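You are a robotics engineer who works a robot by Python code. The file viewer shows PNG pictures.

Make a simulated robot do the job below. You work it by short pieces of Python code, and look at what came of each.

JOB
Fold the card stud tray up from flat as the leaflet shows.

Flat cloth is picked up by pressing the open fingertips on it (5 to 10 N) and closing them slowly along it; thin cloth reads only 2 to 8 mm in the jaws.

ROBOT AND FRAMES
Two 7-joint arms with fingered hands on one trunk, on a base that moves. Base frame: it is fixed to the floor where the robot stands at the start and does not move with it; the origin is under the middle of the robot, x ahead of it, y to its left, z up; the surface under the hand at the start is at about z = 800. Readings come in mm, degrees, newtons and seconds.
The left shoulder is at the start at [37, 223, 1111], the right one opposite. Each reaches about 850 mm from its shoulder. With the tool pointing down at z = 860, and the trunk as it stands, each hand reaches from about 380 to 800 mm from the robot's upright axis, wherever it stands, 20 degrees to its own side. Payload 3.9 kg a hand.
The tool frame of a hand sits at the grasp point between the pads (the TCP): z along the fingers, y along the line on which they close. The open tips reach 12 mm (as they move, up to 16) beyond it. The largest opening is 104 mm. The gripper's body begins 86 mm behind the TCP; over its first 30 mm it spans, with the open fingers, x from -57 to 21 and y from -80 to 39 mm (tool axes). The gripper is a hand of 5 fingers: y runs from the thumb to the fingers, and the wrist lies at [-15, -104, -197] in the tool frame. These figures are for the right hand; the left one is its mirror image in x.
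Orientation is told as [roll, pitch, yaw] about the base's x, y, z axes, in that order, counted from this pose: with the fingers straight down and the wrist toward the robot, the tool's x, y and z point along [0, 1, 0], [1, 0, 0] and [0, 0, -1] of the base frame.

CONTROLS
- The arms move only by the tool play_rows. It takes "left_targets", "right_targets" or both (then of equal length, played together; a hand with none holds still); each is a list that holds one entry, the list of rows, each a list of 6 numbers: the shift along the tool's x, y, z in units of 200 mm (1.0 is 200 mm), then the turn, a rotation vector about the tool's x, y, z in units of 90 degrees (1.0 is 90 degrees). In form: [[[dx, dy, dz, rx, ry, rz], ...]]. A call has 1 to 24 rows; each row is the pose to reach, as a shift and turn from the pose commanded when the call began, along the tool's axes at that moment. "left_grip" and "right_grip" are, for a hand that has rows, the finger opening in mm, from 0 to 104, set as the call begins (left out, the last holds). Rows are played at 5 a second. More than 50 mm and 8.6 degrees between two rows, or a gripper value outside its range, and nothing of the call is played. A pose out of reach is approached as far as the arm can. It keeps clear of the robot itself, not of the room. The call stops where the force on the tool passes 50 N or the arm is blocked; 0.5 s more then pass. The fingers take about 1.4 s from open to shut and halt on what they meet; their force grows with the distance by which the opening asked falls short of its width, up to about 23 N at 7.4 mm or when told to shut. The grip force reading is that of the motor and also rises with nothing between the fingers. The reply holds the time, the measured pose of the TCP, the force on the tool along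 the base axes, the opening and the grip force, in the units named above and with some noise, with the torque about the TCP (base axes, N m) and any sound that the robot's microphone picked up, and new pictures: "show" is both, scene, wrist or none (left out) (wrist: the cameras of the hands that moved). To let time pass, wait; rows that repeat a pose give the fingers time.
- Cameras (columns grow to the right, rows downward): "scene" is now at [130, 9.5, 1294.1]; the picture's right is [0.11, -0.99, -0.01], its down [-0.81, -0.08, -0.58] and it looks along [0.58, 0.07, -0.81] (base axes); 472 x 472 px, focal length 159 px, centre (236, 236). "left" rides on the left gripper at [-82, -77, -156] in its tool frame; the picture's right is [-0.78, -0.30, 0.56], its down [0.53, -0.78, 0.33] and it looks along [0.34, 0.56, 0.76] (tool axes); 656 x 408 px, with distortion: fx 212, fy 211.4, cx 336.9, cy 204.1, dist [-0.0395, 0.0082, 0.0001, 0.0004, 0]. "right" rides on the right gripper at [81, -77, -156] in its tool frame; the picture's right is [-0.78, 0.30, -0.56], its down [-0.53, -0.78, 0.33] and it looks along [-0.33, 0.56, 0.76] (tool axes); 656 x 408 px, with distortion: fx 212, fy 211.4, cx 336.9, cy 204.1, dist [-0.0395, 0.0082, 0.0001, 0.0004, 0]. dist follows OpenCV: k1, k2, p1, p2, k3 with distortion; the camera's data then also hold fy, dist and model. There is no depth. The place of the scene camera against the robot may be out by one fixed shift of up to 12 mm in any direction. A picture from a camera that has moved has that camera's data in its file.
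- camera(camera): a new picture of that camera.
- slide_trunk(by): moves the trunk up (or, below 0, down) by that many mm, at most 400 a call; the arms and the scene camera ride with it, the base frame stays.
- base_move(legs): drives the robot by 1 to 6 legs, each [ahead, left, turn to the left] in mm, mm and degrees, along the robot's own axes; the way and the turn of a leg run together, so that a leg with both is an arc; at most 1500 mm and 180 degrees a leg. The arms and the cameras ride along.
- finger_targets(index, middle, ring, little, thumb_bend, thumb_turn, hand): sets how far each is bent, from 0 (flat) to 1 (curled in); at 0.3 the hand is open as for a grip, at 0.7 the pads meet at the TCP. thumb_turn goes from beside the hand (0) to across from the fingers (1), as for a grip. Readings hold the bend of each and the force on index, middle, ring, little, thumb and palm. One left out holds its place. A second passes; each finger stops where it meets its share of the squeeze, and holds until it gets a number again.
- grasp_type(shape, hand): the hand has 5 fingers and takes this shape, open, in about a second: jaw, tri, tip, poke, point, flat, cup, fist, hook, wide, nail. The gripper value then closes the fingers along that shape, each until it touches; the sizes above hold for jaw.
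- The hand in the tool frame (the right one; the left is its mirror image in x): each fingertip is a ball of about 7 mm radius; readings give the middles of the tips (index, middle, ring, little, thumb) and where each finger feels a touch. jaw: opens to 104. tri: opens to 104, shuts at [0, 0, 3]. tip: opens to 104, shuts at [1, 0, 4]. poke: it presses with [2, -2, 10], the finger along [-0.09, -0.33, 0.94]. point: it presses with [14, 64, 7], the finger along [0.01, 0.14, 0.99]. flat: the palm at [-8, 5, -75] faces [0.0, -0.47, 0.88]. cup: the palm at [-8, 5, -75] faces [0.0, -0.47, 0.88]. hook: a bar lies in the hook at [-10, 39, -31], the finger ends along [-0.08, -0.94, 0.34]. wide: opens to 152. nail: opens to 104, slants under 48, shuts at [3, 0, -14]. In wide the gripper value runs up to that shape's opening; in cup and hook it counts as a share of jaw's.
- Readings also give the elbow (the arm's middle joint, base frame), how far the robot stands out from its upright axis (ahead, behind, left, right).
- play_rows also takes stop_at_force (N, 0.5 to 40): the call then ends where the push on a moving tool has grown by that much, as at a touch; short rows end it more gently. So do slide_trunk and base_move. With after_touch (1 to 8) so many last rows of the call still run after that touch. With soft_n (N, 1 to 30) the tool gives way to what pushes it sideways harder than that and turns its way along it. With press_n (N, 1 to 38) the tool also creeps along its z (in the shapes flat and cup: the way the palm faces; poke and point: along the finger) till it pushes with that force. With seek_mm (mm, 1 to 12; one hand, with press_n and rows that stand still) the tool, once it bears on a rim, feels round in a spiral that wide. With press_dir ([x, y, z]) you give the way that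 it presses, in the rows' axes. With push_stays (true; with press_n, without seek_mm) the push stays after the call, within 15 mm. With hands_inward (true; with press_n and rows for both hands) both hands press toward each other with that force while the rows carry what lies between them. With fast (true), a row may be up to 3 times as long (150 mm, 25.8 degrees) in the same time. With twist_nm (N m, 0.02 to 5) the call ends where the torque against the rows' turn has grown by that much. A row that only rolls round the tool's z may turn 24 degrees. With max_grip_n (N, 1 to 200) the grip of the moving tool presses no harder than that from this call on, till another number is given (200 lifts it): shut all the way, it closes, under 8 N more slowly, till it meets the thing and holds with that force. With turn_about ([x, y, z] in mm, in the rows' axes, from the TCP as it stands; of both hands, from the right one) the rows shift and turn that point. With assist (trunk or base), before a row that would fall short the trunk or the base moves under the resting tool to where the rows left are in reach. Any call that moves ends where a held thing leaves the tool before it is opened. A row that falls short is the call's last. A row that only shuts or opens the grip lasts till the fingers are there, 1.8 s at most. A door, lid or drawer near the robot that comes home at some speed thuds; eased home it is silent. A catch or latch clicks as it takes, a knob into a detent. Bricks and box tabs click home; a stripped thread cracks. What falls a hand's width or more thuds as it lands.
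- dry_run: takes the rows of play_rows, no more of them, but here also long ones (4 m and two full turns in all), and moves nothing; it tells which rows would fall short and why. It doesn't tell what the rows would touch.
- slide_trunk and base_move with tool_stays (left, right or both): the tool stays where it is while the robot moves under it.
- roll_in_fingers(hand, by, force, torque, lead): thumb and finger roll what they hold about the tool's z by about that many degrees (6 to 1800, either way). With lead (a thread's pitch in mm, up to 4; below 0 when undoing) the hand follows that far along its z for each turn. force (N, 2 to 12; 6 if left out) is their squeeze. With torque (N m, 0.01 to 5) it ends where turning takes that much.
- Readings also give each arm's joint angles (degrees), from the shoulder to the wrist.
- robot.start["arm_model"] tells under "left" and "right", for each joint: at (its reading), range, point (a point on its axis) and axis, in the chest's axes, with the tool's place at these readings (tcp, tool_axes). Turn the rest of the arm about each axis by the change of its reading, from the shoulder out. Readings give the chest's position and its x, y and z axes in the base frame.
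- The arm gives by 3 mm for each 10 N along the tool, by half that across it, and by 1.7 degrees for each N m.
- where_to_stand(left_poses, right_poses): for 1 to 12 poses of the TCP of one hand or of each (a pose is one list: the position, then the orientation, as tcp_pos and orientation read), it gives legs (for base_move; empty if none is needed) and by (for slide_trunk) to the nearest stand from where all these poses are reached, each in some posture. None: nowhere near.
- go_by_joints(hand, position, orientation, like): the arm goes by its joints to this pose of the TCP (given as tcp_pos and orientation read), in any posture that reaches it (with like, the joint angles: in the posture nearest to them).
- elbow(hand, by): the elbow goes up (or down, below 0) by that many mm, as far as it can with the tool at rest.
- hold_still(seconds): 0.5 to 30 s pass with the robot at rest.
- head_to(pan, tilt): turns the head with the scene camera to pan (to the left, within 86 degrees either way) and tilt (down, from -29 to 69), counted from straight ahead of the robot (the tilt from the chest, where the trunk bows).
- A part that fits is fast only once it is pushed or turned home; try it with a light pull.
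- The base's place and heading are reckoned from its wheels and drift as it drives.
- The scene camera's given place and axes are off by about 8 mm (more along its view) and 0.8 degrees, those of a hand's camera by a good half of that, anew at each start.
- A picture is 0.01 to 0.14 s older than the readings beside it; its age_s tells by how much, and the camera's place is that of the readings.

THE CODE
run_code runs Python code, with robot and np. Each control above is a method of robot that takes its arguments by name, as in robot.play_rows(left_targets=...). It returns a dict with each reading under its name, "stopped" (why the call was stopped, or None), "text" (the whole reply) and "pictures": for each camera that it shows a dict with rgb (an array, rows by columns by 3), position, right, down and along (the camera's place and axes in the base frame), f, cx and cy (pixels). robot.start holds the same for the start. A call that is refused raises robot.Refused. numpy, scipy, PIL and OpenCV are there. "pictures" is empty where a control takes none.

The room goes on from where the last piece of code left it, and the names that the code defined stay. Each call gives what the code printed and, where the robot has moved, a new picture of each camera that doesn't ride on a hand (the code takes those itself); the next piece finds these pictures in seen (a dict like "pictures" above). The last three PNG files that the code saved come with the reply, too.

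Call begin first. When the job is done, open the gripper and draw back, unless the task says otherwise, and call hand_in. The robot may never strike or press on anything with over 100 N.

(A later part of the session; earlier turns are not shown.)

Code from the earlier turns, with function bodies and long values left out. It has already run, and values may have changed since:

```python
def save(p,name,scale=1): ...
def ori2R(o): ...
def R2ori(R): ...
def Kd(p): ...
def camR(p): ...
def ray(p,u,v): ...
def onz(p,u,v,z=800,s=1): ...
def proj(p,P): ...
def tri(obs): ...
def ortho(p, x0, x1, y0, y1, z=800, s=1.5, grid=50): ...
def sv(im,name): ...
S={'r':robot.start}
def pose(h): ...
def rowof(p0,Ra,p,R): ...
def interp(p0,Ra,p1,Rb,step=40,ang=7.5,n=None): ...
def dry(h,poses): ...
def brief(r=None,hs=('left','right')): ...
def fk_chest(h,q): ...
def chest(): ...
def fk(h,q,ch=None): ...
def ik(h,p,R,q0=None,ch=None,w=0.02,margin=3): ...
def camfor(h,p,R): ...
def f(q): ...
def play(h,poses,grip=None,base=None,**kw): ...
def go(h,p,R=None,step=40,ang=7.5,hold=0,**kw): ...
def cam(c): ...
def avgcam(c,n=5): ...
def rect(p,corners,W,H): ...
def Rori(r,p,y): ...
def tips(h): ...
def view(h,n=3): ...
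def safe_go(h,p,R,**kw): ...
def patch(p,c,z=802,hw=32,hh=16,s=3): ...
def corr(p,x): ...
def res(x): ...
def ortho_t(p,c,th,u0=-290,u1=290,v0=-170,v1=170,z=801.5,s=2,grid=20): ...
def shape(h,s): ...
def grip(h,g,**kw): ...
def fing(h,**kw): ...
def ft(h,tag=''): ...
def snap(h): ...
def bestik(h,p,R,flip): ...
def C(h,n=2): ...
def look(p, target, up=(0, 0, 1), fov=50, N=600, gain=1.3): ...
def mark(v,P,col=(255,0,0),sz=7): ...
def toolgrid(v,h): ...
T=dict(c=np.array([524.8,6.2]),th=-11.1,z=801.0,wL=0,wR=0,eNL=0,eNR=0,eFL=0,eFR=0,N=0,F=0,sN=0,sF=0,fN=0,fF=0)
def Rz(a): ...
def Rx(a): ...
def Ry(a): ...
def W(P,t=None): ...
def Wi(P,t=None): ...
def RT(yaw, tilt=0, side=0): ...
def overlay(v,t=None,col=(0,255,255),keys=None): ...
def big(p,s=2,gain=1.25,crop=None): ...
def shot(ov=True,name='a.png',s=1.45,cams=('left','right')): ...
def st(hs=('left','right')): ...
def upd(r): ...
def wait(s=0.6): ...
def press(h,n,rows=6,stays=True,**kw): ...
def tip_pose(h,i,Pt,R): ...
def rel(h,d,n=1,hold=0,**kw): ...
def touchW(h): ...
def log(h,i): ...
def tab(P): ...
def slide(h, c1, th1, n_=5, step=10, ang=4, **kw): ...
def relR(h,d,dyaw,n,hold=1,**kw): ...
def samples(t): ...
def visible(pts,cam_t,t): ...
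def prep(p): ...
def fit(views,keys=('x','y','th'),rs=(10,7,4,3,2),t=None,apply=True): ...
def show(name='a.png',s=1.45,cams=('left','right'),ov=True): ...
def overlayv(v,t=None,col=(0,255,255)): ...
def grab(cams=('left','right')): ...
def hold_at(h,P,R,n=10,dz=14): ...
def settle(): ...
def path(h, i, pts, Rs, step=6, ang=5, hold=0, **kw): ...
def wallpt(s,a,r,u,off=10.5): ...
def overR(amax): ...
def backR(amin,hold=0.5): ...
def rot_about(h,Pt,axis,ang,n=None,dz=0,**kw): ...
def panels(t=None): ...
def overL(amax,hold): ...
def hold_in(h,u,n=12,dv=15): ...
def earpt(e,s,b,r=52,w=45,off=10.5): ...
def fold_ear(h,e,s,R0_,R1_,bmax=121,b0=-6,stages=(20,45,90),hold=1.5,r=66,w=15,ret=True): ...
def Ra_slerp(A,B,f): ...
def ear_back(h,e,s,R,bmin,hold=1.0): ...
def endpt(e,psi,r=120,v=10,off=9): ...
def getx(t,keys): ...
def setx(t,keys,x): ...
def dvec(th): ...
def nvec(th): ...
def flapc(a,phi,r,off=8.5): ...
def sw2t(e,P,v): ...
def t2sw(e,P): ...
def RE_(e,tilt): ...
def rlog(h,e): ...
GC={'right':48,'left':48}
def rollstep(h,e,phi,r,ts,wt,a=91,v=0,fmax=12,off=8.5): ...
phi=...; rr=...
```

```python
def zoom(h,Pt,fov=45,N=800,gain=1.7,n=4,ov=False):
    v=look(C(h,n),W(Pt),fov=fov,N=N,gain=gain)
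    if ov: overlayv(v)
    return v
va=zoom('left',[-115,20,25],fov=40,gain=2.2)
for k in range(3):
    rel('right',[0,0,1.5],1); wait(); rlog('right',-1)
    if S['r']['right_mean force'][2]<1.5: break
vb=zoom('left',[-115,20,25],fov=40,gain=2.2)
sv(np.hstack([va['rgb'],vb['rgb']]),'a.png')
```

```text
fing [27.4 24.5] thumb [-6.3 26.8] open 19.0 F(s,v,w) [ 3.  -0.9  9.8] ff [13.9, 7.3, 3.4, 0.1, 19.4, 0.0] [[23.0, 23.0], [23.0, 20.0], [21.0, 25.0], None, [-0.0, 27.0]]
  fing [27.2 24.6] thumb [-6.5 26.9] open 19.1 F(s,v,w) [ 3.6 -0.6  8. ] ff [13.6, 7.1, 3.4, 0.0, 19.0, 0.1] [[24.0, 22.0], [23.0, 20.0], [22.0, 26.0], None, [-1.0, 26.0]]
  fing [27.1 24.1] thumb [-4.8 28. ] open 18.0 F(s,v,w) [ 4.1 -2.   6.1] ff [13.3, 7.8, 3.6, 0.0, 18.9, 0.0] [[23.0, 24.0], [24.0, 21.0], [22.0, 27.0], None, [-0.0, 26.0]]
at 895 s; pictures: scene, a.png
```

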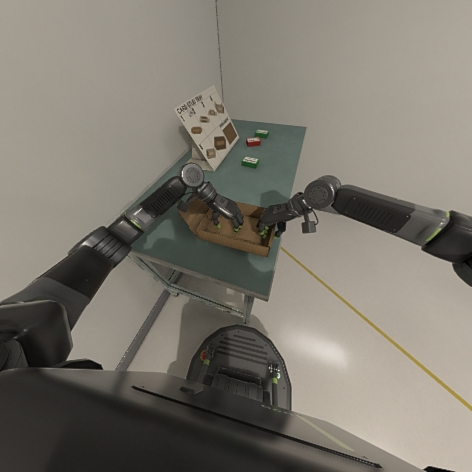

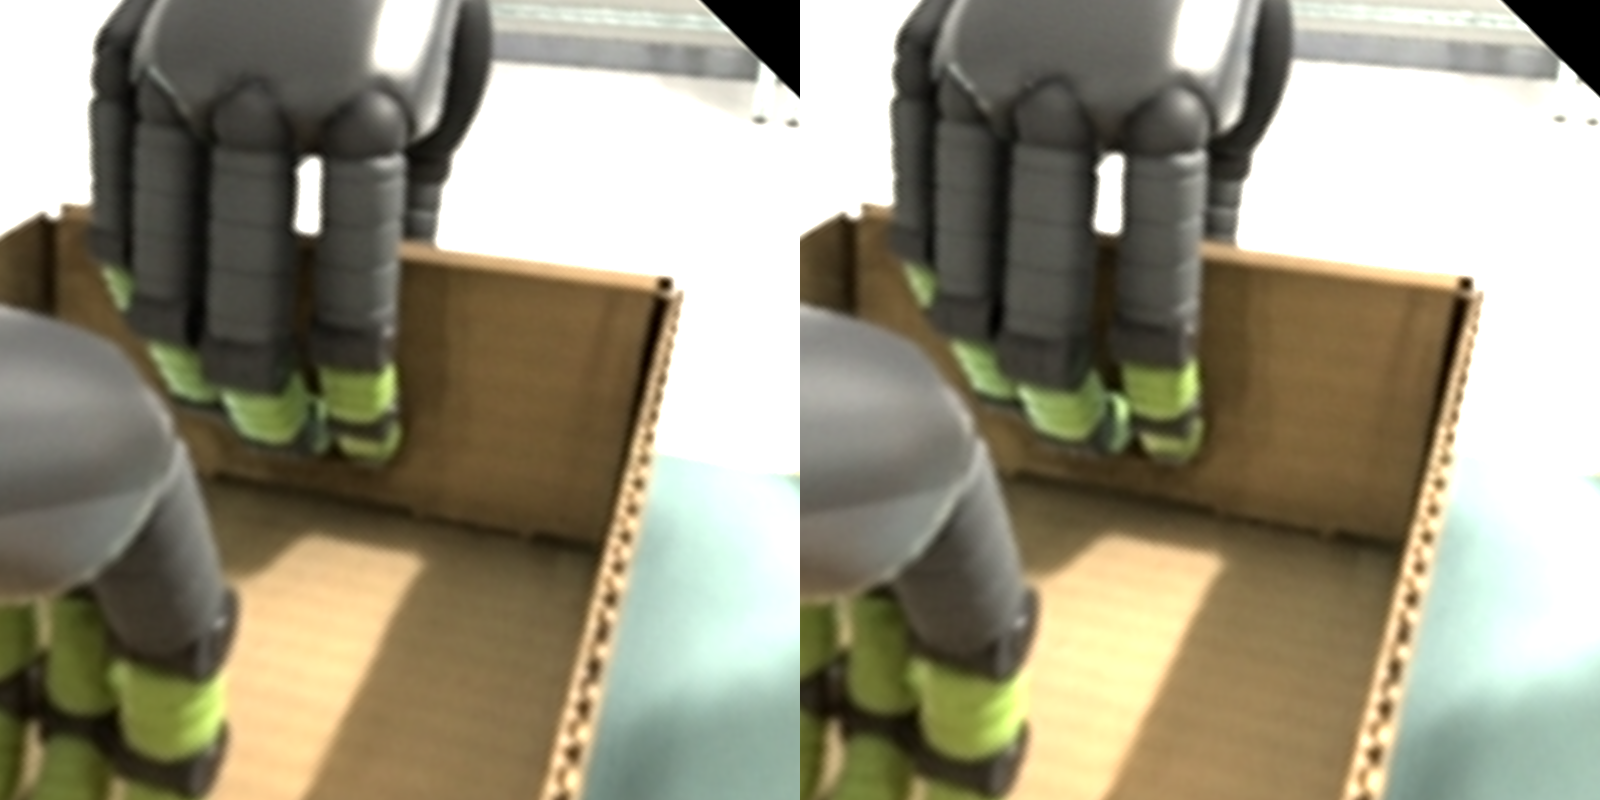

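```python
for k in range(5):
    rel('right',[0,0,1.5],1); wait(); rlog('right',-1)
    if S['r']['right_mean force'][2]<-1 or S['r']['right_opening']<12: break
for k in range(4):
    if S['r']['right_opening']<12: break
    rot_about('right',Wi(tips('right'))[4],[0,1,0],-3,n=2); wait(); print('rock',k); rlog('right',-1)
vb=zoom('left',[-115,20,25],fov=40,gain=2.2); sv(vb['rgb'],'a.png')
```

```text
fing [26.9 24.3] thumb [-5.  28.3] open 17.7 F(s,v,w) [ 4.6 -1.1  2.1] ff [12.7, 7.2, 3.5, 0.1, 17.2, 0.0] [[23.0, 23.0], [22.0, 22.0], [21.0, 26.0], None, [-0.0, 28.0]]
  fing [27.1 24.4] thumb [-4.2 27.8] open 16.9 F(s,v,w) [ 4.8 -1.2  0.8] ff [11.9, 6.1, 2.8, 0.0, 15.1, 0.0] [[22.0, 23.0], [21.0, 22.0], [20.0, 27.0], None, [-1.0, 27.0]]
  fing [27.2 24.3] thumb [-5.3 27.6] open 17.5 F(s,v,w) [4.1 0.1 0.4] ff [10.8, 5.2, 2.6, 0.0, 14.3, 0.0] [[21.0, 24.0], [22.0, 24.0], [20.0, 26.0], None, [-0.0, 28.0]]
  fing [26.7 24.4] thumb [-5.4 27.7] open 17.5 F(s,v,w) [ 4.2  0.  -0. ] ff [10.3, 4.9, 2.6, 0.0, 13.2, 0.1] [[21.0, 23.0], [21.0, 23.0], [20.0, 28.0], None, [-0.0, 28.0]]
  fing [23.6 26.8] thumb [-6.7 28. ] open 14.8 F(s,v,w) [ 3.5 -0.4  0.2] ff [7.1, 4.1, 1.6, 0.1, 9.2, 0.0] [[17.0, 24.0], [18.0, 25.0], [17.0, 28.0], None, [-2.0, 28.0]]
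rock 0
  fing [25.  25.1] thumb [-4.8 27.3] open 14.0 F(s,v,w) [ 2.6 -0.2 -0.1] ff [5.0, 3.2, 0.7, 0.2, 7.4, 0.0] [[21.0, 26.0], [20.0, 24.0], [18.0, 29.0], None, [-0.0, 27.0]]
rock 1
  fing [22.5 29.7] thumb [-7.3 29.3] open 12.7 F(s,v,w) [ 3.2 -0.1 -0. ] ff [4.0, 2.3, 0.0, 0.4, 4.5, 0.0] [[18.0, 28.0], [17.0, 29.0], None, [13.0, 45.0], [-1.0, 30.0]]
rock 2
  fing [22.3 29.9] thumb [-6.2 27.8] open 12.7 F(s,v,w) [2.  1.2 0. ] ff [3.3, 2.0, 0.1, 0.6, 4.5, 0.1] [[17.0, 28.0], [18.0, 28.0], None, [13.0, 44.0], [-1.0, 28.0]]
rock 3
  fing [23.7 32.4] thumb [-4.6 28.7] open 13.9 F(s,v,w) [ 2.6 -0.6 -0.3] ff [5.5, 2.6, 0.0, 2.3, 8.2, 0.0] [[18.0, 30.0], [17.0, 31.0], None, [14.0, 46.0], [0.0, 28.0]]
at 908 s; pictures: scene, a.png
```

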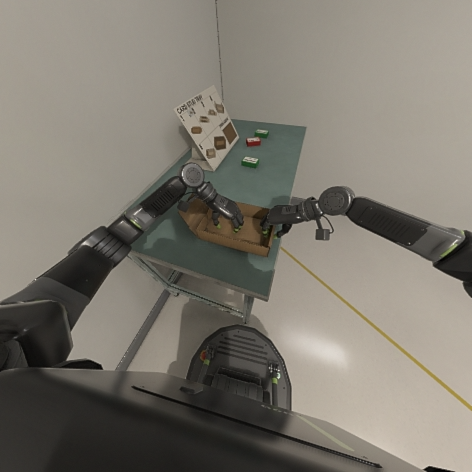

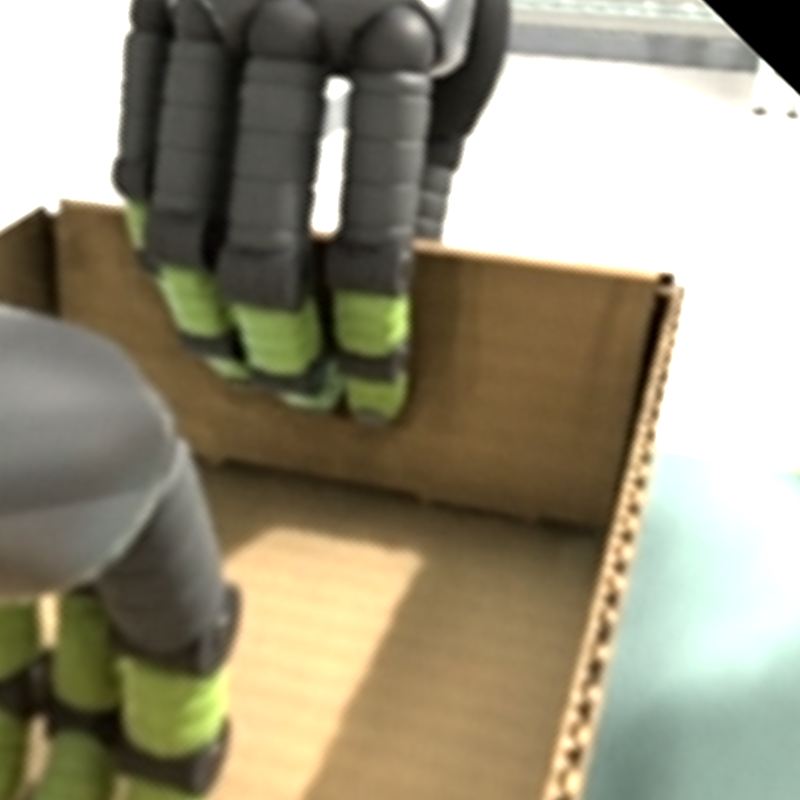

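```python
for g,du in [(7.5,-1.2),(4,-1.2),(0,-1.0)]:
    rr=rel('right',[du,0,0],1,hold=3,right_grip=g); wait(); print(g); rlog('right',-1)
    if 'click' in rr['text'].lower(): print(rr['text']); break
vb=zoom('left',[-115,20,25],fov=40,gain=2.2); sv(vb['rgb'],'a.png')
```

```text
7.5
  fing [21.7 32.4] thumb [-4.6 29.9] open 11.9 F(s,v,w) [ 3.7 -0.8 -0.5] ff [7.4, 3.6, 0.8, 2.5, 11.1, 0.1] [[17.0, 32.0], [17.0, 31.0], [17.0, 36.0], [14.0, 47.0], [0.0, 31.0]]
4
  fing [20.6 32.4] thumb [-4.2 29.3] open 10.3 F(s,v,w) [4.6 0.3 0.3] ff [10.6, 6.0, 1.3, 3.7, 17.1, 0.0] [[16.0, 31.0], [16.0, 31.0], [15.0, 35.0], [12.0, 46.0], [1.0, 30.0]]
0
  fing [20.1 32.5] thumb [-4.7 29.4] open 9.6 F(s,v,w) [ 5.6 -0.3  0. ] ff [12.1, 5.7, 1.2, 3.8, 17.3, 0.0] [[16.0, 32.0], [15.0, 31.0], [14.0, 34.0], [12.0, 47.0], [0.0, 30.0]]
at 913 s; pictures: scene, a.png
```

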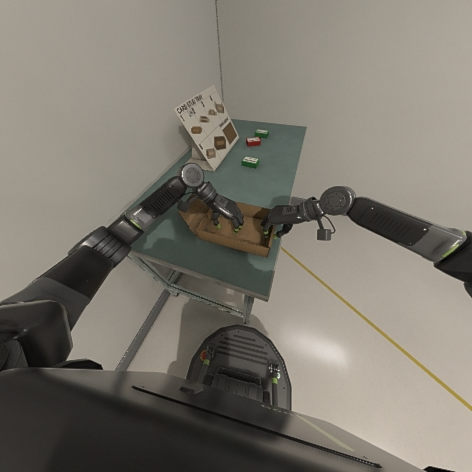

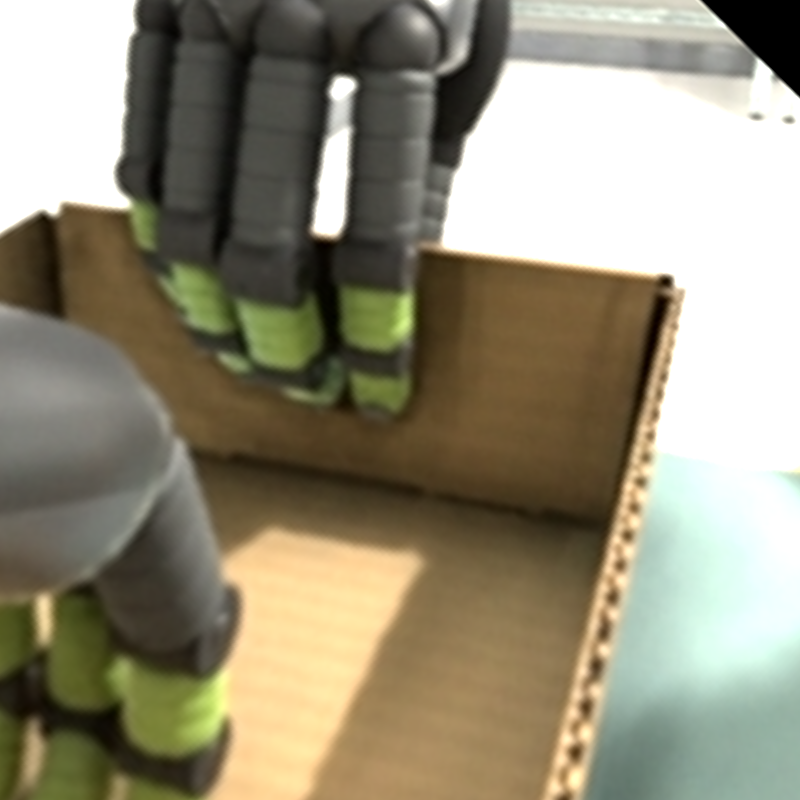

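```python
def setpinch(h,e,g,ts,wt,tilt,v=11,fmax=10,step=3,**kw):
    # thumb centre to (ts,wt), opening g
    settle(); R=RE_(e,tilt); f=np.array([0,-(g/2+8),3.0]); p=W(sw2t(e,[ts,wt],v))-R@f
    ps=interp(*pose(h),p,R,step=step,ang=3); gg=None if abs(g-GC[h])<0.1 else float(g); GC[h]=g
    rr=play(h,ps+[ps[-1]],grip=gg,stop_at_force=fmax,**kw); wait(); print('pinch',g,ts,wt,tilt,rr['stopped']); rlog(h,e); return rr
GC['right']=0; vv=Wi(tips('right'))[4][1]; print(vv)
setpinch('right',-1,18,-8,29,8,v=vv)
setpinch('right',-1,30,-8,29,2,v=vv)
va=zoom('left',[-115,20,25],fov=40,gain=2.2)
setpinch('right',-1,30,-8,13,0,v=vv)
vb=zoom('left',[-115,20,25],fov=40,gain=2.2); sv(np.hstack([va['rgb'],vb['rgb']]),'a.png')
```

```text
13.453327139276865
pinch 18 -8 29 8 None
  fing [19.1 34.2] thumb [-13.   30.8] open 18.5 F(s,v,w) [0.4 0.4 0.1] ff [0.2, 0.3, 0.1, 0.1, 0.1, 0.0] []
pinch 30 -8 29 2 None
  fing [36.7 30.3] thumb [-7.6 30.4] open 29.6 F(s,v,w) [-0.7 -0.2  0.1] ff [0.0, 0.0, 0.0, 0.1, 0.9, 0.0] [None, None, None, None, [-1.0, 30.0]]
pinch 30 -8 13 0 None
  fing [38.4 10.6] thumb [-6.  11.6] open 30.3 F(s,v,w) [-1.5  0.3 -0.4] ff [0.1, 0.1, 0.0, 0.0, 1.5, 0.1] [None, None, None, None, [0.0, 12.0]]
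at 919 s; pictures: scene, a.png
```

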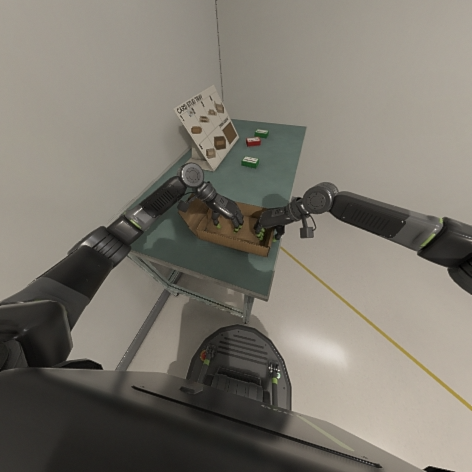

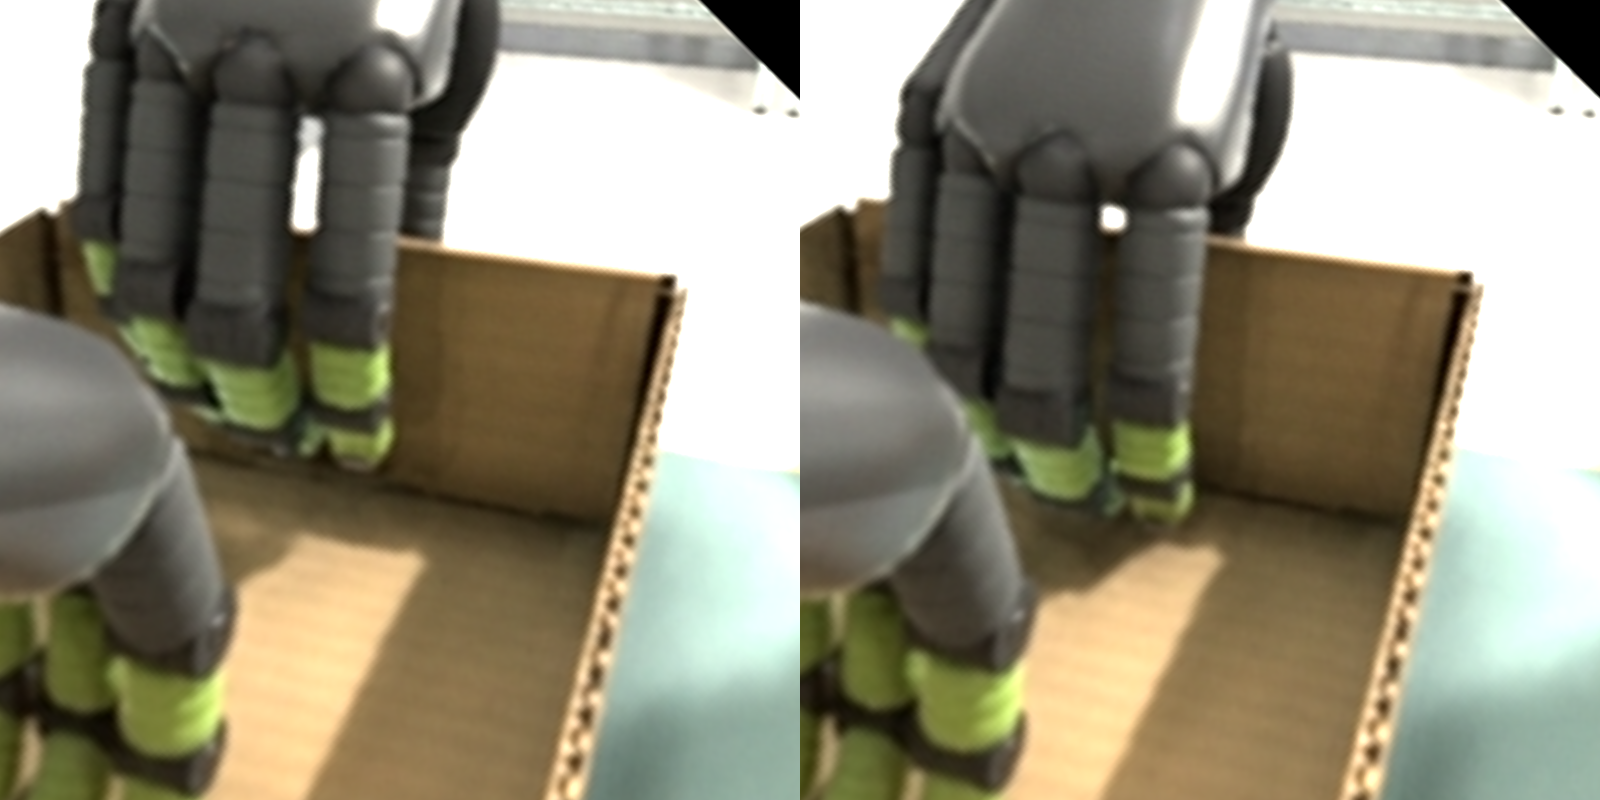

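```python
for g in (20,15,10,5,0):
    rr=setpinch('right',-1,g,-7,13.5,2,v=vv,fmax=14)
    if 'click' in rr['text'].lower(): print(rr['text'][-500:]); break
vb=zoom('left',[-115,20,25],fov=40,gain=2.2); sv(vb['rgb'],'a.png')
```

```text
pinch 20 -7 13.5 2 None
  fing [28.6 14.1] thumb [-6.5 13.5] open 20.4 F(s,v,w) [-1.4  0.4 -0.4] ff [0.0, 0.0, 0.1, 0.0, 0.5, 0.1] [None, None, None, None, [1.0, 15.0]]
pinch 15 -7 13.5 2 None
  fing [24. 14.] thumb [-6.3 14.7] open 16.4 F(s,v,w) [ 3.  -1.5 -0.1] ff [2.2, 2.0, 1.8, 0.2, 2.9, 0.0] [[18.0, 14.0], [18.0, 13.0], [18.0, 17.0], None, [0.0, 14.0]]
SOUND: heard: click, click
pinch 10 -7 13.5 2 None
  fing [16.6 13.8] thumb [-4.4 13.5] open 10.9 F(s,v,w) [-0.  -2.7 -0.1] ff [2.8, 1.7, 0.9, 0.2, 5.0, 0.1] [[11.0, 14.0], [10.0, 14.0], [10.0, 16.0], None, [2.0, 14.0]]
pinch 5 -7 13.5 2 None
  fing [13.4 12.8] thumb [-6.1 14.8] open 7.9 F(s,v,w) [ 3.4 -1.7 -0.2] ff [4.7, 3.9, 2.0, 1.2, 7.8, 0.1] [[9.0, 15.0], [9.0, 14.0], [9.0, 17.0], [8.0, 29.0], [-1.0, 14.0]]
pinch 0 -7 13.5 2 None
  fing [13.3 13. ] thumb [-3.8 14.6] open 5.9 F(s,v,w) [ 8.  -0.4 -0.2] ff [11.3, 8.2, 4.2, 2.1, 17.5, 0.0] [[10.0, 14.0], [9.0, 13.0], [9.0, 17.0], [8.0, 30.0], [-1.0, 16.0]]
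at 928 s; pictures: scene, a.png
```

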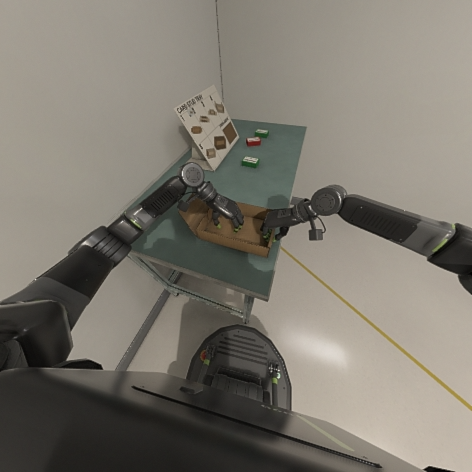

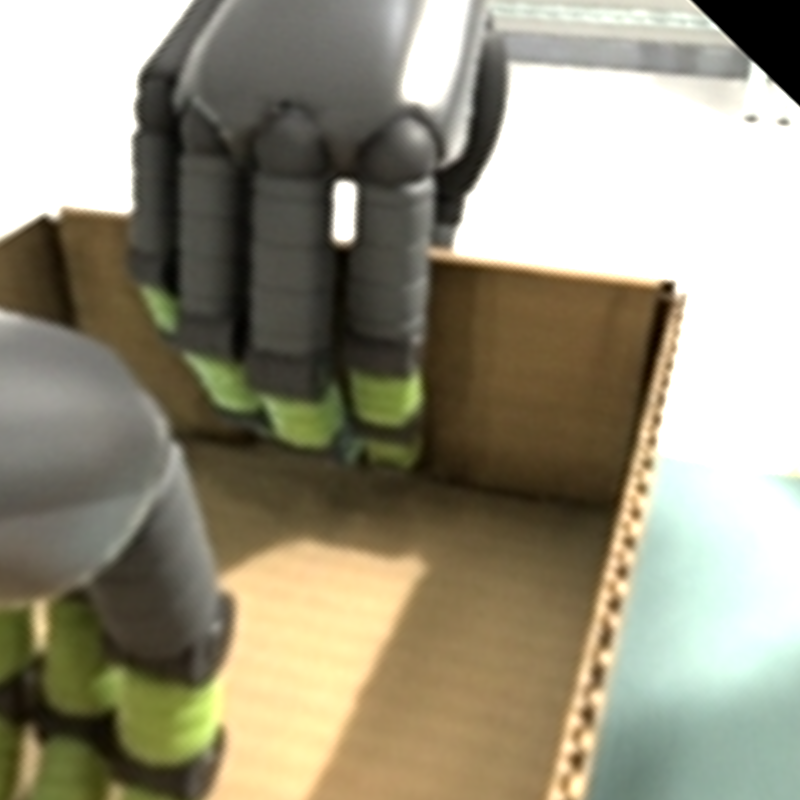

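```python
setpinch('right',-1,12,-9,14,2,v=vv)
setpinch('right',-1,36,-18,14,2,v=vv)
rel('right',[0,0,90],8); path('right',[0,0,0],[[-190,0,140]],RT(-5,10),step=15); wait()
T.update(N=91,sN=89.5,fN=89.5,eNL=90,eNR=90); fit(grab(),['x','y','th','N','wL','wR']); show(); 
vb=zoom('left',[-115,10,25],fov=45,gain=2.0); sv(vb['rgb'],'b.png')
```

```text
pinch 12 -9 14 2 None
  fing [16.1 14.7] thumb [-8.5 15.8] open 13.3 F(s,v,w) [ 2.3  0.8 -0.8] ff [0.7, 0.9, 0.5, 0.9, 0.0, 0.1] [[10.0, 16.0], [9.0, 14.0], [10.0, 20.0], [9.0, 32.0], None]
SOUND: heard: click, click
pinch 36 -18 14 2 None
  fing [31.2 14.7] thumb [-20.1  13.2] open 36.1 F(s,v,w) [ 0.4 -0.3 -0.1] ff [0.0, 0.1, 0.1, 0.0, 0.0, 0.0] []
fit {'x': (504.6, 0.2), 'y': (-121.6, 0.1), 'th': (83.4, 0.1), 'N': (93.0, 0.7), 'wL': (88.7, 0.2), 'wR': (91.9, 0.6)} n 207 med 0.63
at 936 s; pictures: scene, a.png, b.png
```

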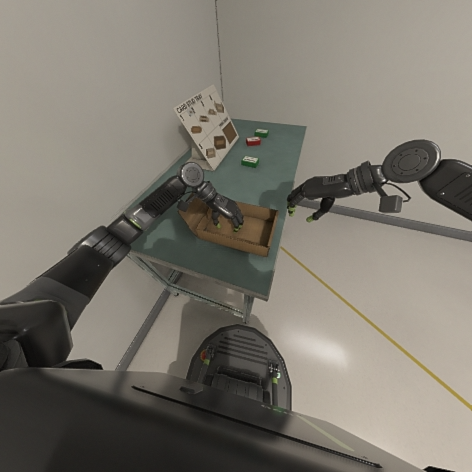

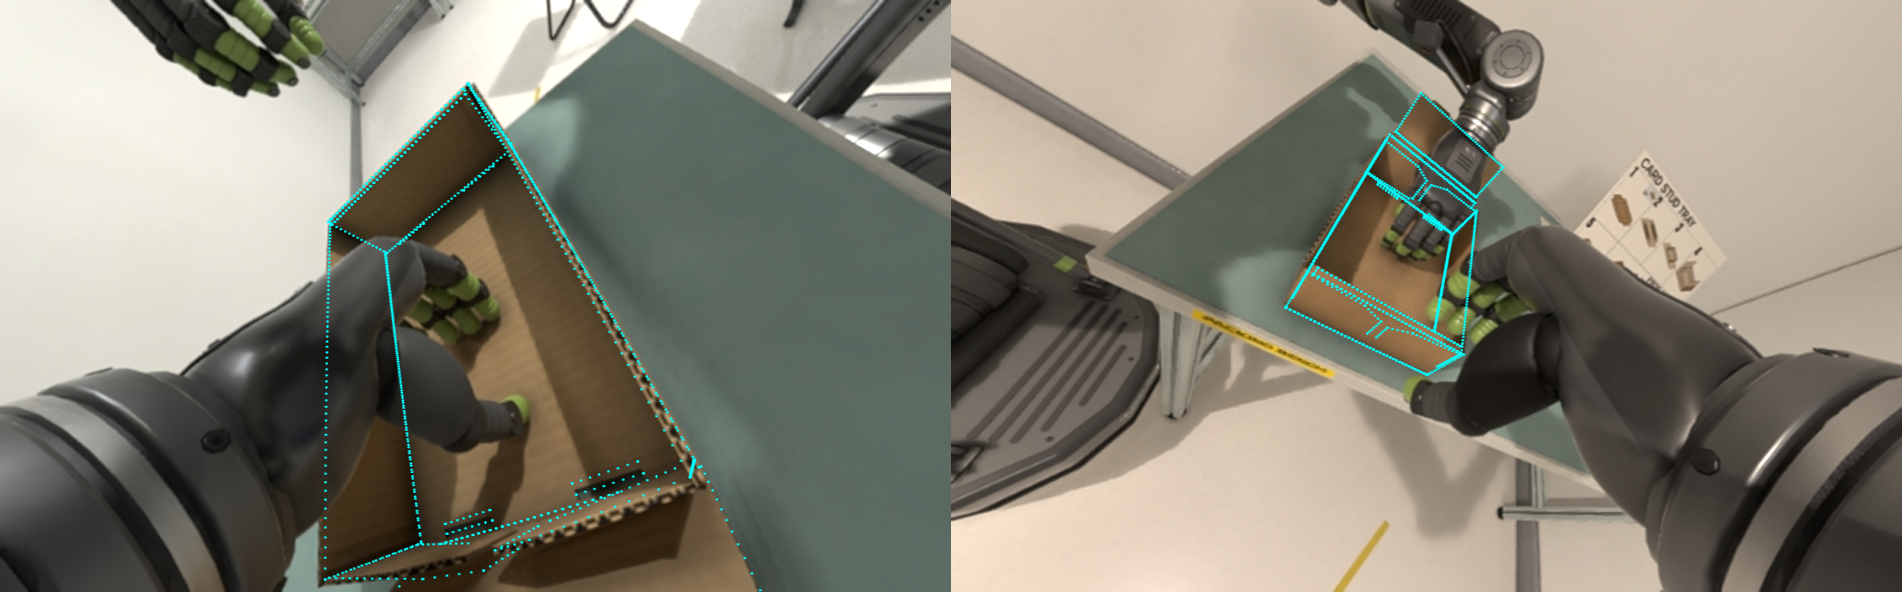

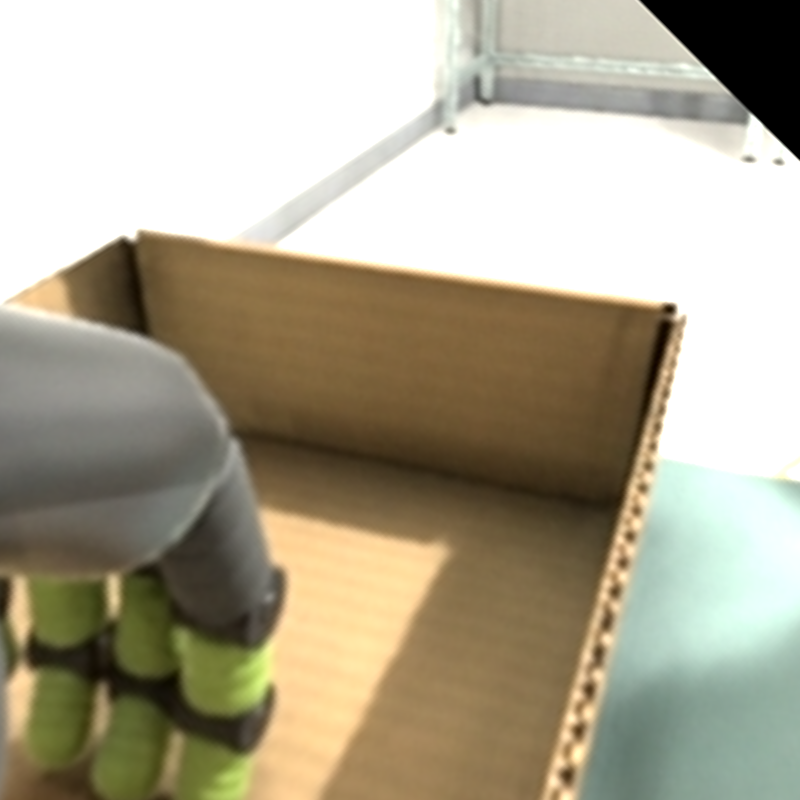

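```python
pl=C('left',6)
im=ortho_t(pl,T['c'],T['th'],u0=-150,u1=150,v0=-100,v1=100,z=801.6,s=4,grid=10)
im=np.clip(im.astype(float)*1.5,0,255).astype(np.uint8)
sv(im,'a.png')
```

```text
at 936 s; pictures: a.png
```

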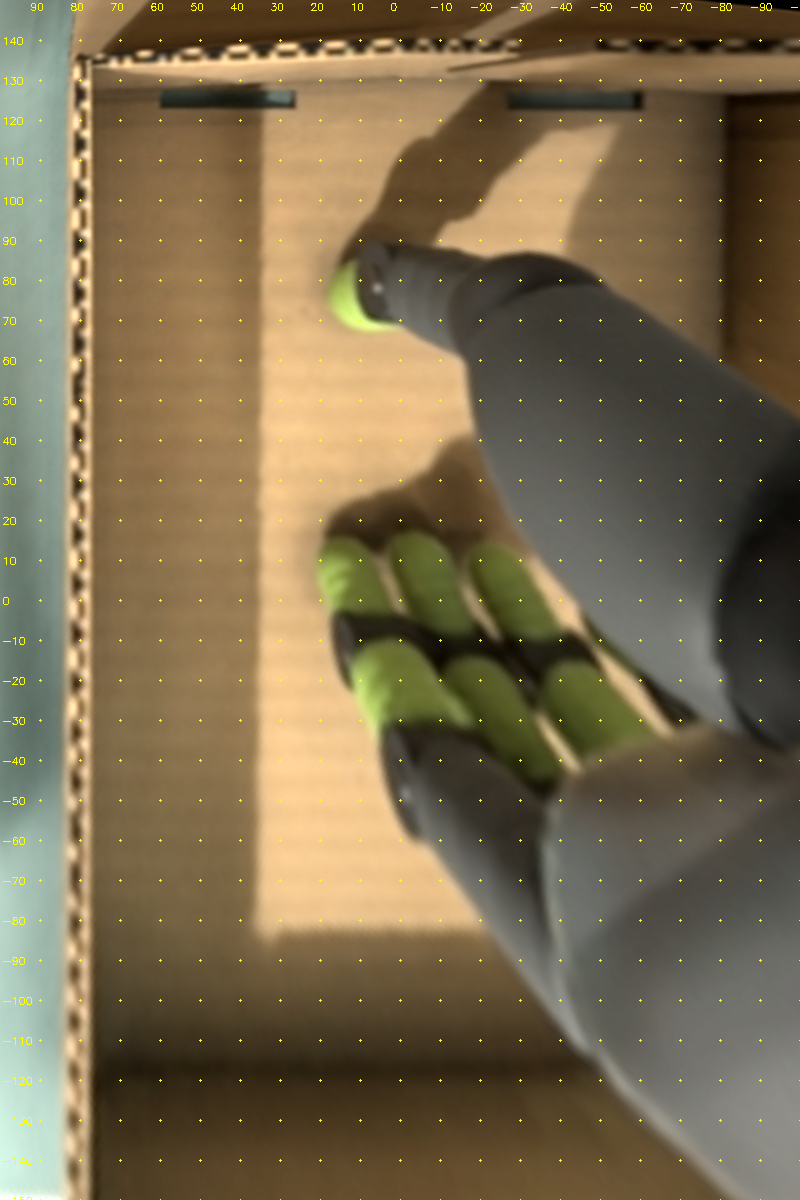

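```python
T['c']=T['c']+Rz(T['th'])[:2,0]*2.5
rel('left',[0,0,150],12)
path('left',[0,0,0],[[215,11,195]],RT(-178,25),step=20,ang=6)
grip('left',48); GC['left']=48
hold_in('right',-45,n=18); GC['right']=50
T.update(F=66,sF=1,fF=1); wait(); fit(grab(),['F'],rs=(10,7,4,3,2)); 
a0=T['F']; P=flapc(a0,a0+2,44,22)
path('left',1,[sw2t(1,P+[-10,55],0),sw2t(1,P,0)],RE_(1,45),step=12,stop_at_force=2); wait(); rlog('left',1); print(S['r']['stands out'])
fit(grab(),['x','y','th','F'],apply=False); print(T['c'],T['th']); show()
```

```text
t 952.9 stopped stopped in row 6 (right hand): the force on the tool changed by as much as was asked; the commanded pose now lies on the row's line, as far along as the tool got
  right [485.5, -161.3, 815.2] [-0.1, -0.3, 81.6] F [0.6, 0.2, 0.9] open 49.9 ff [0.1, 0.0, 0.0, 0.0, 0.8, 0.0] J [ 83.  22. -90.  88.  91. -49. -21.]
t 954.6 stopped None
  right [485.5, -161.1, 814.9] [-0.1, -0.5, 81.7] F [-2.2, -2.1, 19.8] open 49.9 ff [8.2, 1.7, 0.1, 0.0, 9.1, 0.0] J [ 83.  22. -90.  87.  92. -49. -22.]
fit {'F': (65.7, 0.3)} n 208 med 0.5
  fing [-62.9  96.5] thumb [-107.1   52.2] open 48.4 F(s,v,w) [-0.1 -0.1 -0.5] ff [0.0, 0.0, 0.1, 0.0, 0.0, 0.0] []
[605.0, 402.0, 562.0, 389.0]
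fit {'x': (503.0, 0.1), 'y': (-121.6, 0.1), 'th': (82.6, 0.1), 'F': (62.9, 0.7)} n 112 med 0.57
[ 504.9 -119.2] 83.37976272843642
at 961 s; pictures: scene, a.png
```

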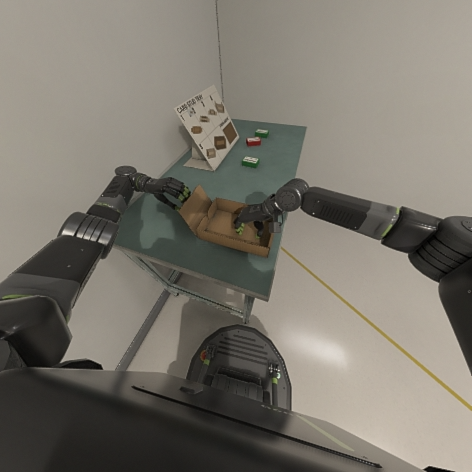

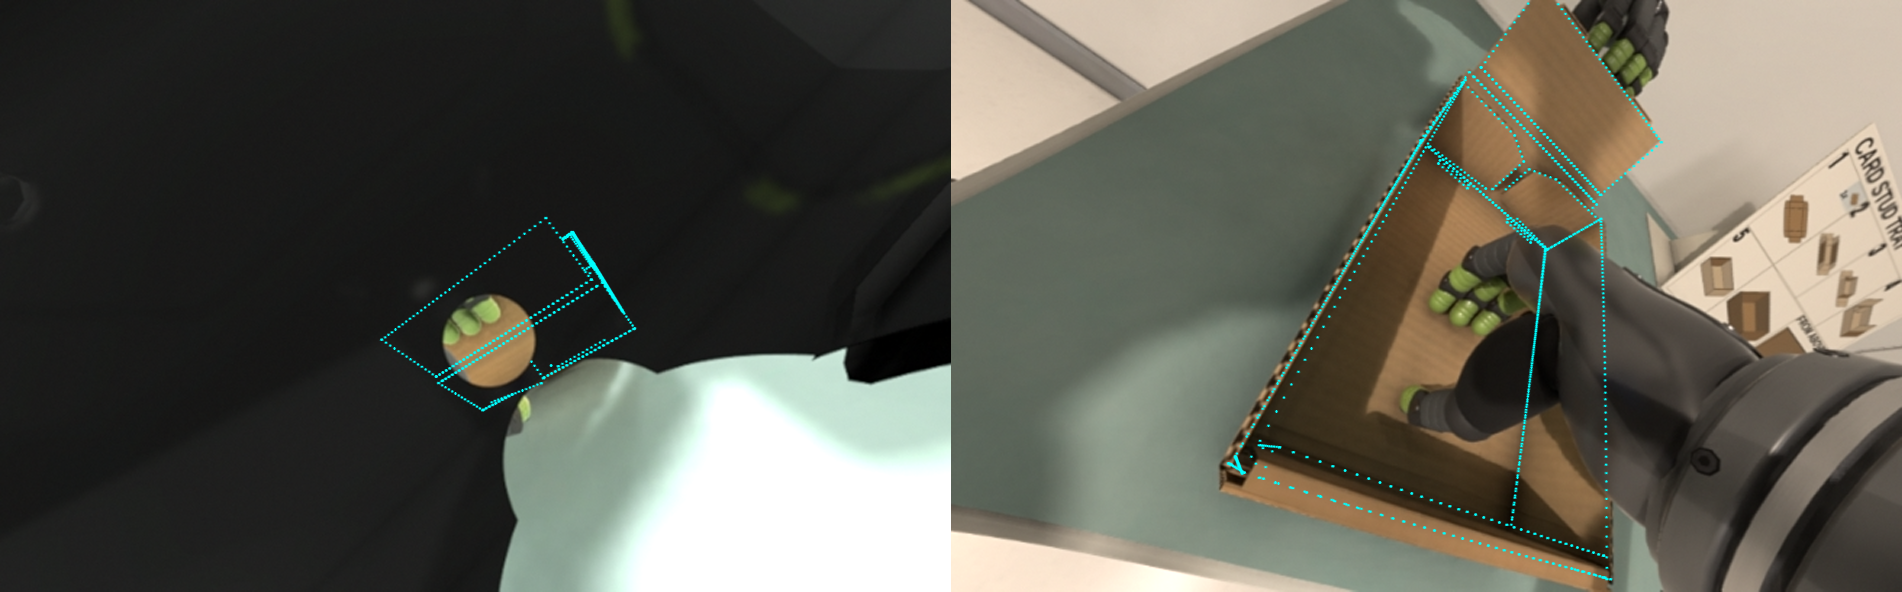

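```python
brief(hs=('left',)); print(S['r']['left_elbow'])
def camclear(h,q):
    p,R,pts=fk(h,q); c=p+R@np.array([81 if h=='right' else -82,-77,-156.]); a,b=pts[3],pts[5]; t_=np.clip((c-a)@(b-a)/((b-a)@(b-a)),0,1); return np.linalg.norm(c-a-t_*(b-a))
print(camclear('left',S['r']['left_joint angles']))
r=upd(robot.elbow(hand='left',by=110)); brief(r,('left',)); print(r['left_elbow'],r['stands out'],camclear('left',r['left_joint angles']))
grab(); show()
```

```text
t 961.1 stopped None
  left [519.8, 97.1, 878.1] [-0.3, -45.1, -96.4] F [-0.2, -0.3, 0.4] open 48.4 ff [0.0, 0.0, 0.1, 0.0, 0.0, 0.0] J [  64.   35.  -26.   28.  119. -115.  -99.]
[280.4, 197.0, 987.1]
24.135759651766936
t 962.9 stopped None
  left [520.3, 97.8, 878.6] [-0.3, -45.1, -96.3] F [0.0, -0.5, 0.0] open 48.4 ff [0.0, 0.0, 0.1, 0.0, 0.0, 0.0] J [  74.   41.  -75.   28.  159. -108. -108.]
[279.7, 216.3, 1020.6] [609.0, 402.0, 561.0, 388.0] 36.88517631753095
at 963 s; pictures: scene, a.png
```

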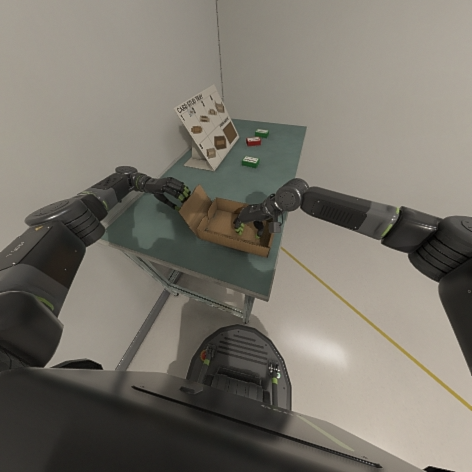

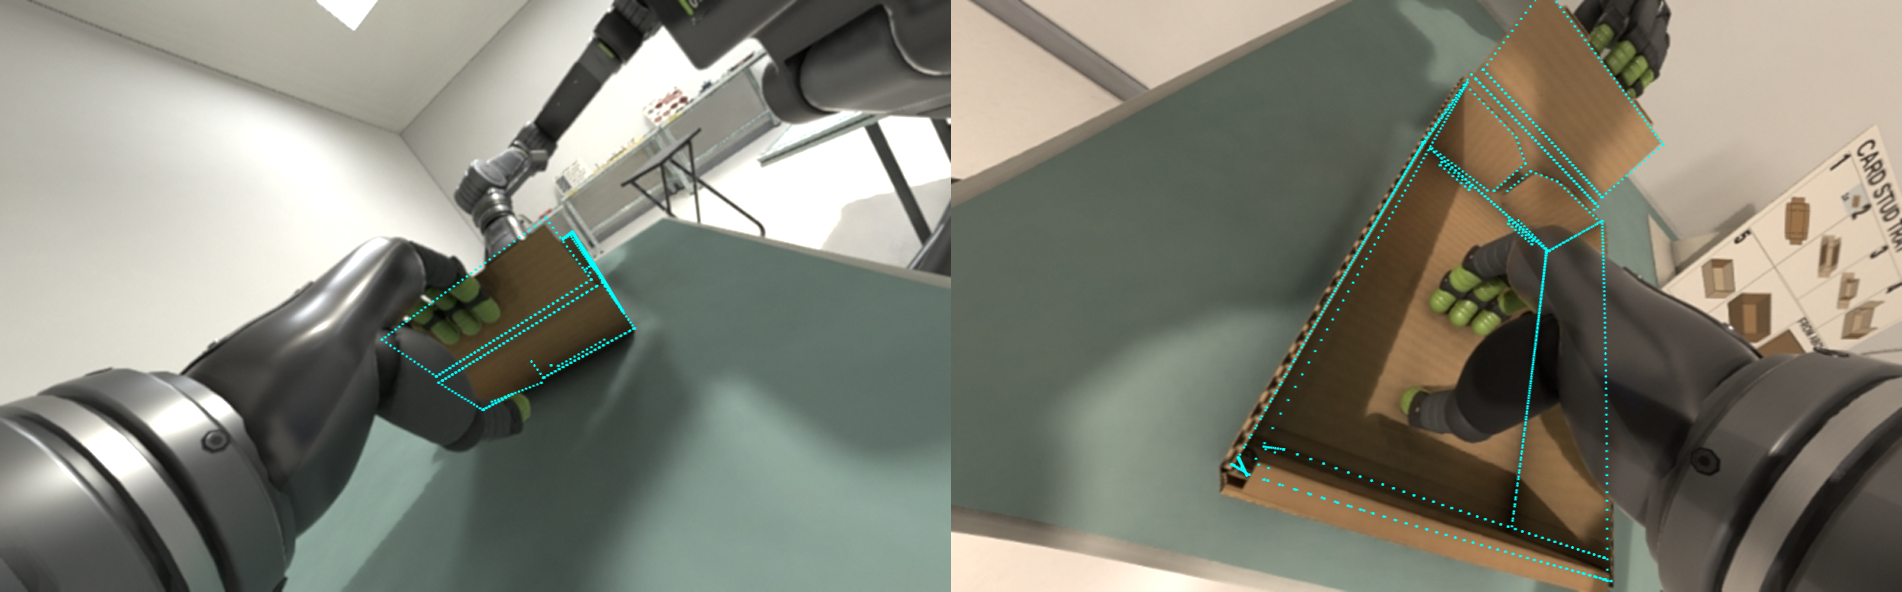

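```python
for a,phi in [(a0,a0+2),(79,85),(90,104),(90,124),(90,139)]:
    rr=path('left',1,[sw2t(1,flapc(a,phi,44),0)],RE_(1,45),step=5,stop_at_force=8); wait(); print(a,phi,round(camclear('left',S['r']['left_joint angles']))); rlog('left',1)
    if rr['stopped']: raise SystemExit
T.update(F=91,sF=24,fF=24); grab(); show('b.png',ov=False)
for phi,r_,ts,wt in [(152,44,-11,55),(165,44,-11,54),(180,44,-10.5,52),(195,44,-10,46)]:
    rr=rollstep('left',1,phi,r_,ts,wt,a=90)
    if rr['stopped']: break
T.update(F=91,sF=(phi-91)/2,fF=(phi-91)/2); fit(grab(),['bF','wL','wR'],rs=(10,7,4,3,2)); show(ov=False)
```

```text
65.67734827817019 67.67734827817019 36
  fing [-54.7 101.1] thumb [-98.9  56.7] open 48.3 F(s,v,w) [-0.   0.3 -0.3] ff [0.1, 0.1, 0.0, 0.0, 0.0, 0.0] []
79 85 34
  fing [-24.8 111.3] thumb [-69.   66.9] open 48.3 F(s,v,w) [-0.3 -0.  -0.2] ff [0.1, 0.2, 0.1, 0.0, 0.1, 0.0] [None, [-15.0, 129.0], None, None, None]
90 104 40
  fing [  3.  113.2] thumb [-41.4  69.1] open 47.6 F(s,v,w) [-1.9 -0.2 -0.2] ff [1.6, 0.0, 0.1, 0.0, 0.1, 0.1] [[10.0, 109.0], None, None, None, None]
90 124 44
  fing [ 19.9 111.7] thumb [-24.4  67.4] open 48.2 F(s,v,w) [-2.3 -0.3  0.6] ff [2.6, 0.1, 0.0, 0.0, 0.0, 0.1] [[27.0, 107.0], None, None, None, None]
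90 139 46
  fing [ 31.1 103.6] thumb [-13.2  59.4] open 48.9 F(s,v,w) [-1.9 -0.7  1.6] ff [2.1, 0.7, 0.0, 0.1, 0.0, 0.0] [[39.0, 100.0], [36.0, 97.0], None, None, None]
phi 152 Pf [39.  96.5] tilt 38 g 48 None
  fing [38.6 95.9] thumb [-10.4  57. ] open 47.6 F(s,v,w) [-1.4  0.9  2.1] ff [1.3, 1.1, 0.0, 0.1, 0.1, 0.0] [[46.0, 90.0], [44.0, 88.0], None, None, None]
phi 165 Pf [45.2 87.4] tilt 28 g 48 None
  fing [45.9 89. ] thumb [-9.6 59.8] open 48.4 F(s,v,w) [-0.9 -0.5  2.4] ff [0.0, 2.5, 0.0, 0.1, 0.0, 0.1] [None, [48.0, 82.0], None, None, None]
phi 180 Pf [49.7 75.7] tilt 19 g 48 None
  fing [50.1 74.8] thumb [-9.6 55.3] open 48.5 F(s,v,w) [ 0.5 -0.2  1.6] ff [0.1, 2.3, 0.0, 0.1, 0.1, 0.0] [None, [51.0, 67.0], None, None, None]
phi 195 Pf [51.  63.2] tilt 16 g 48 None
  fing [52.4 61.6] thumb [-8.3 45. ] open 48.6 F(s,v,w) [0.3 0.4 2.2] ff [0.0, 1.7, 0.0, 0.0, 0.1, 0.0] [None, [53.0, 54.0], None, None, None]
fit {'bF': (113.1, 0.8), 'wL': (87.7, 0.2), 'wR': (87.9, 0.8)} n 172 med 0.99
at 981 s; pictures: scene, b.png, a.png
```

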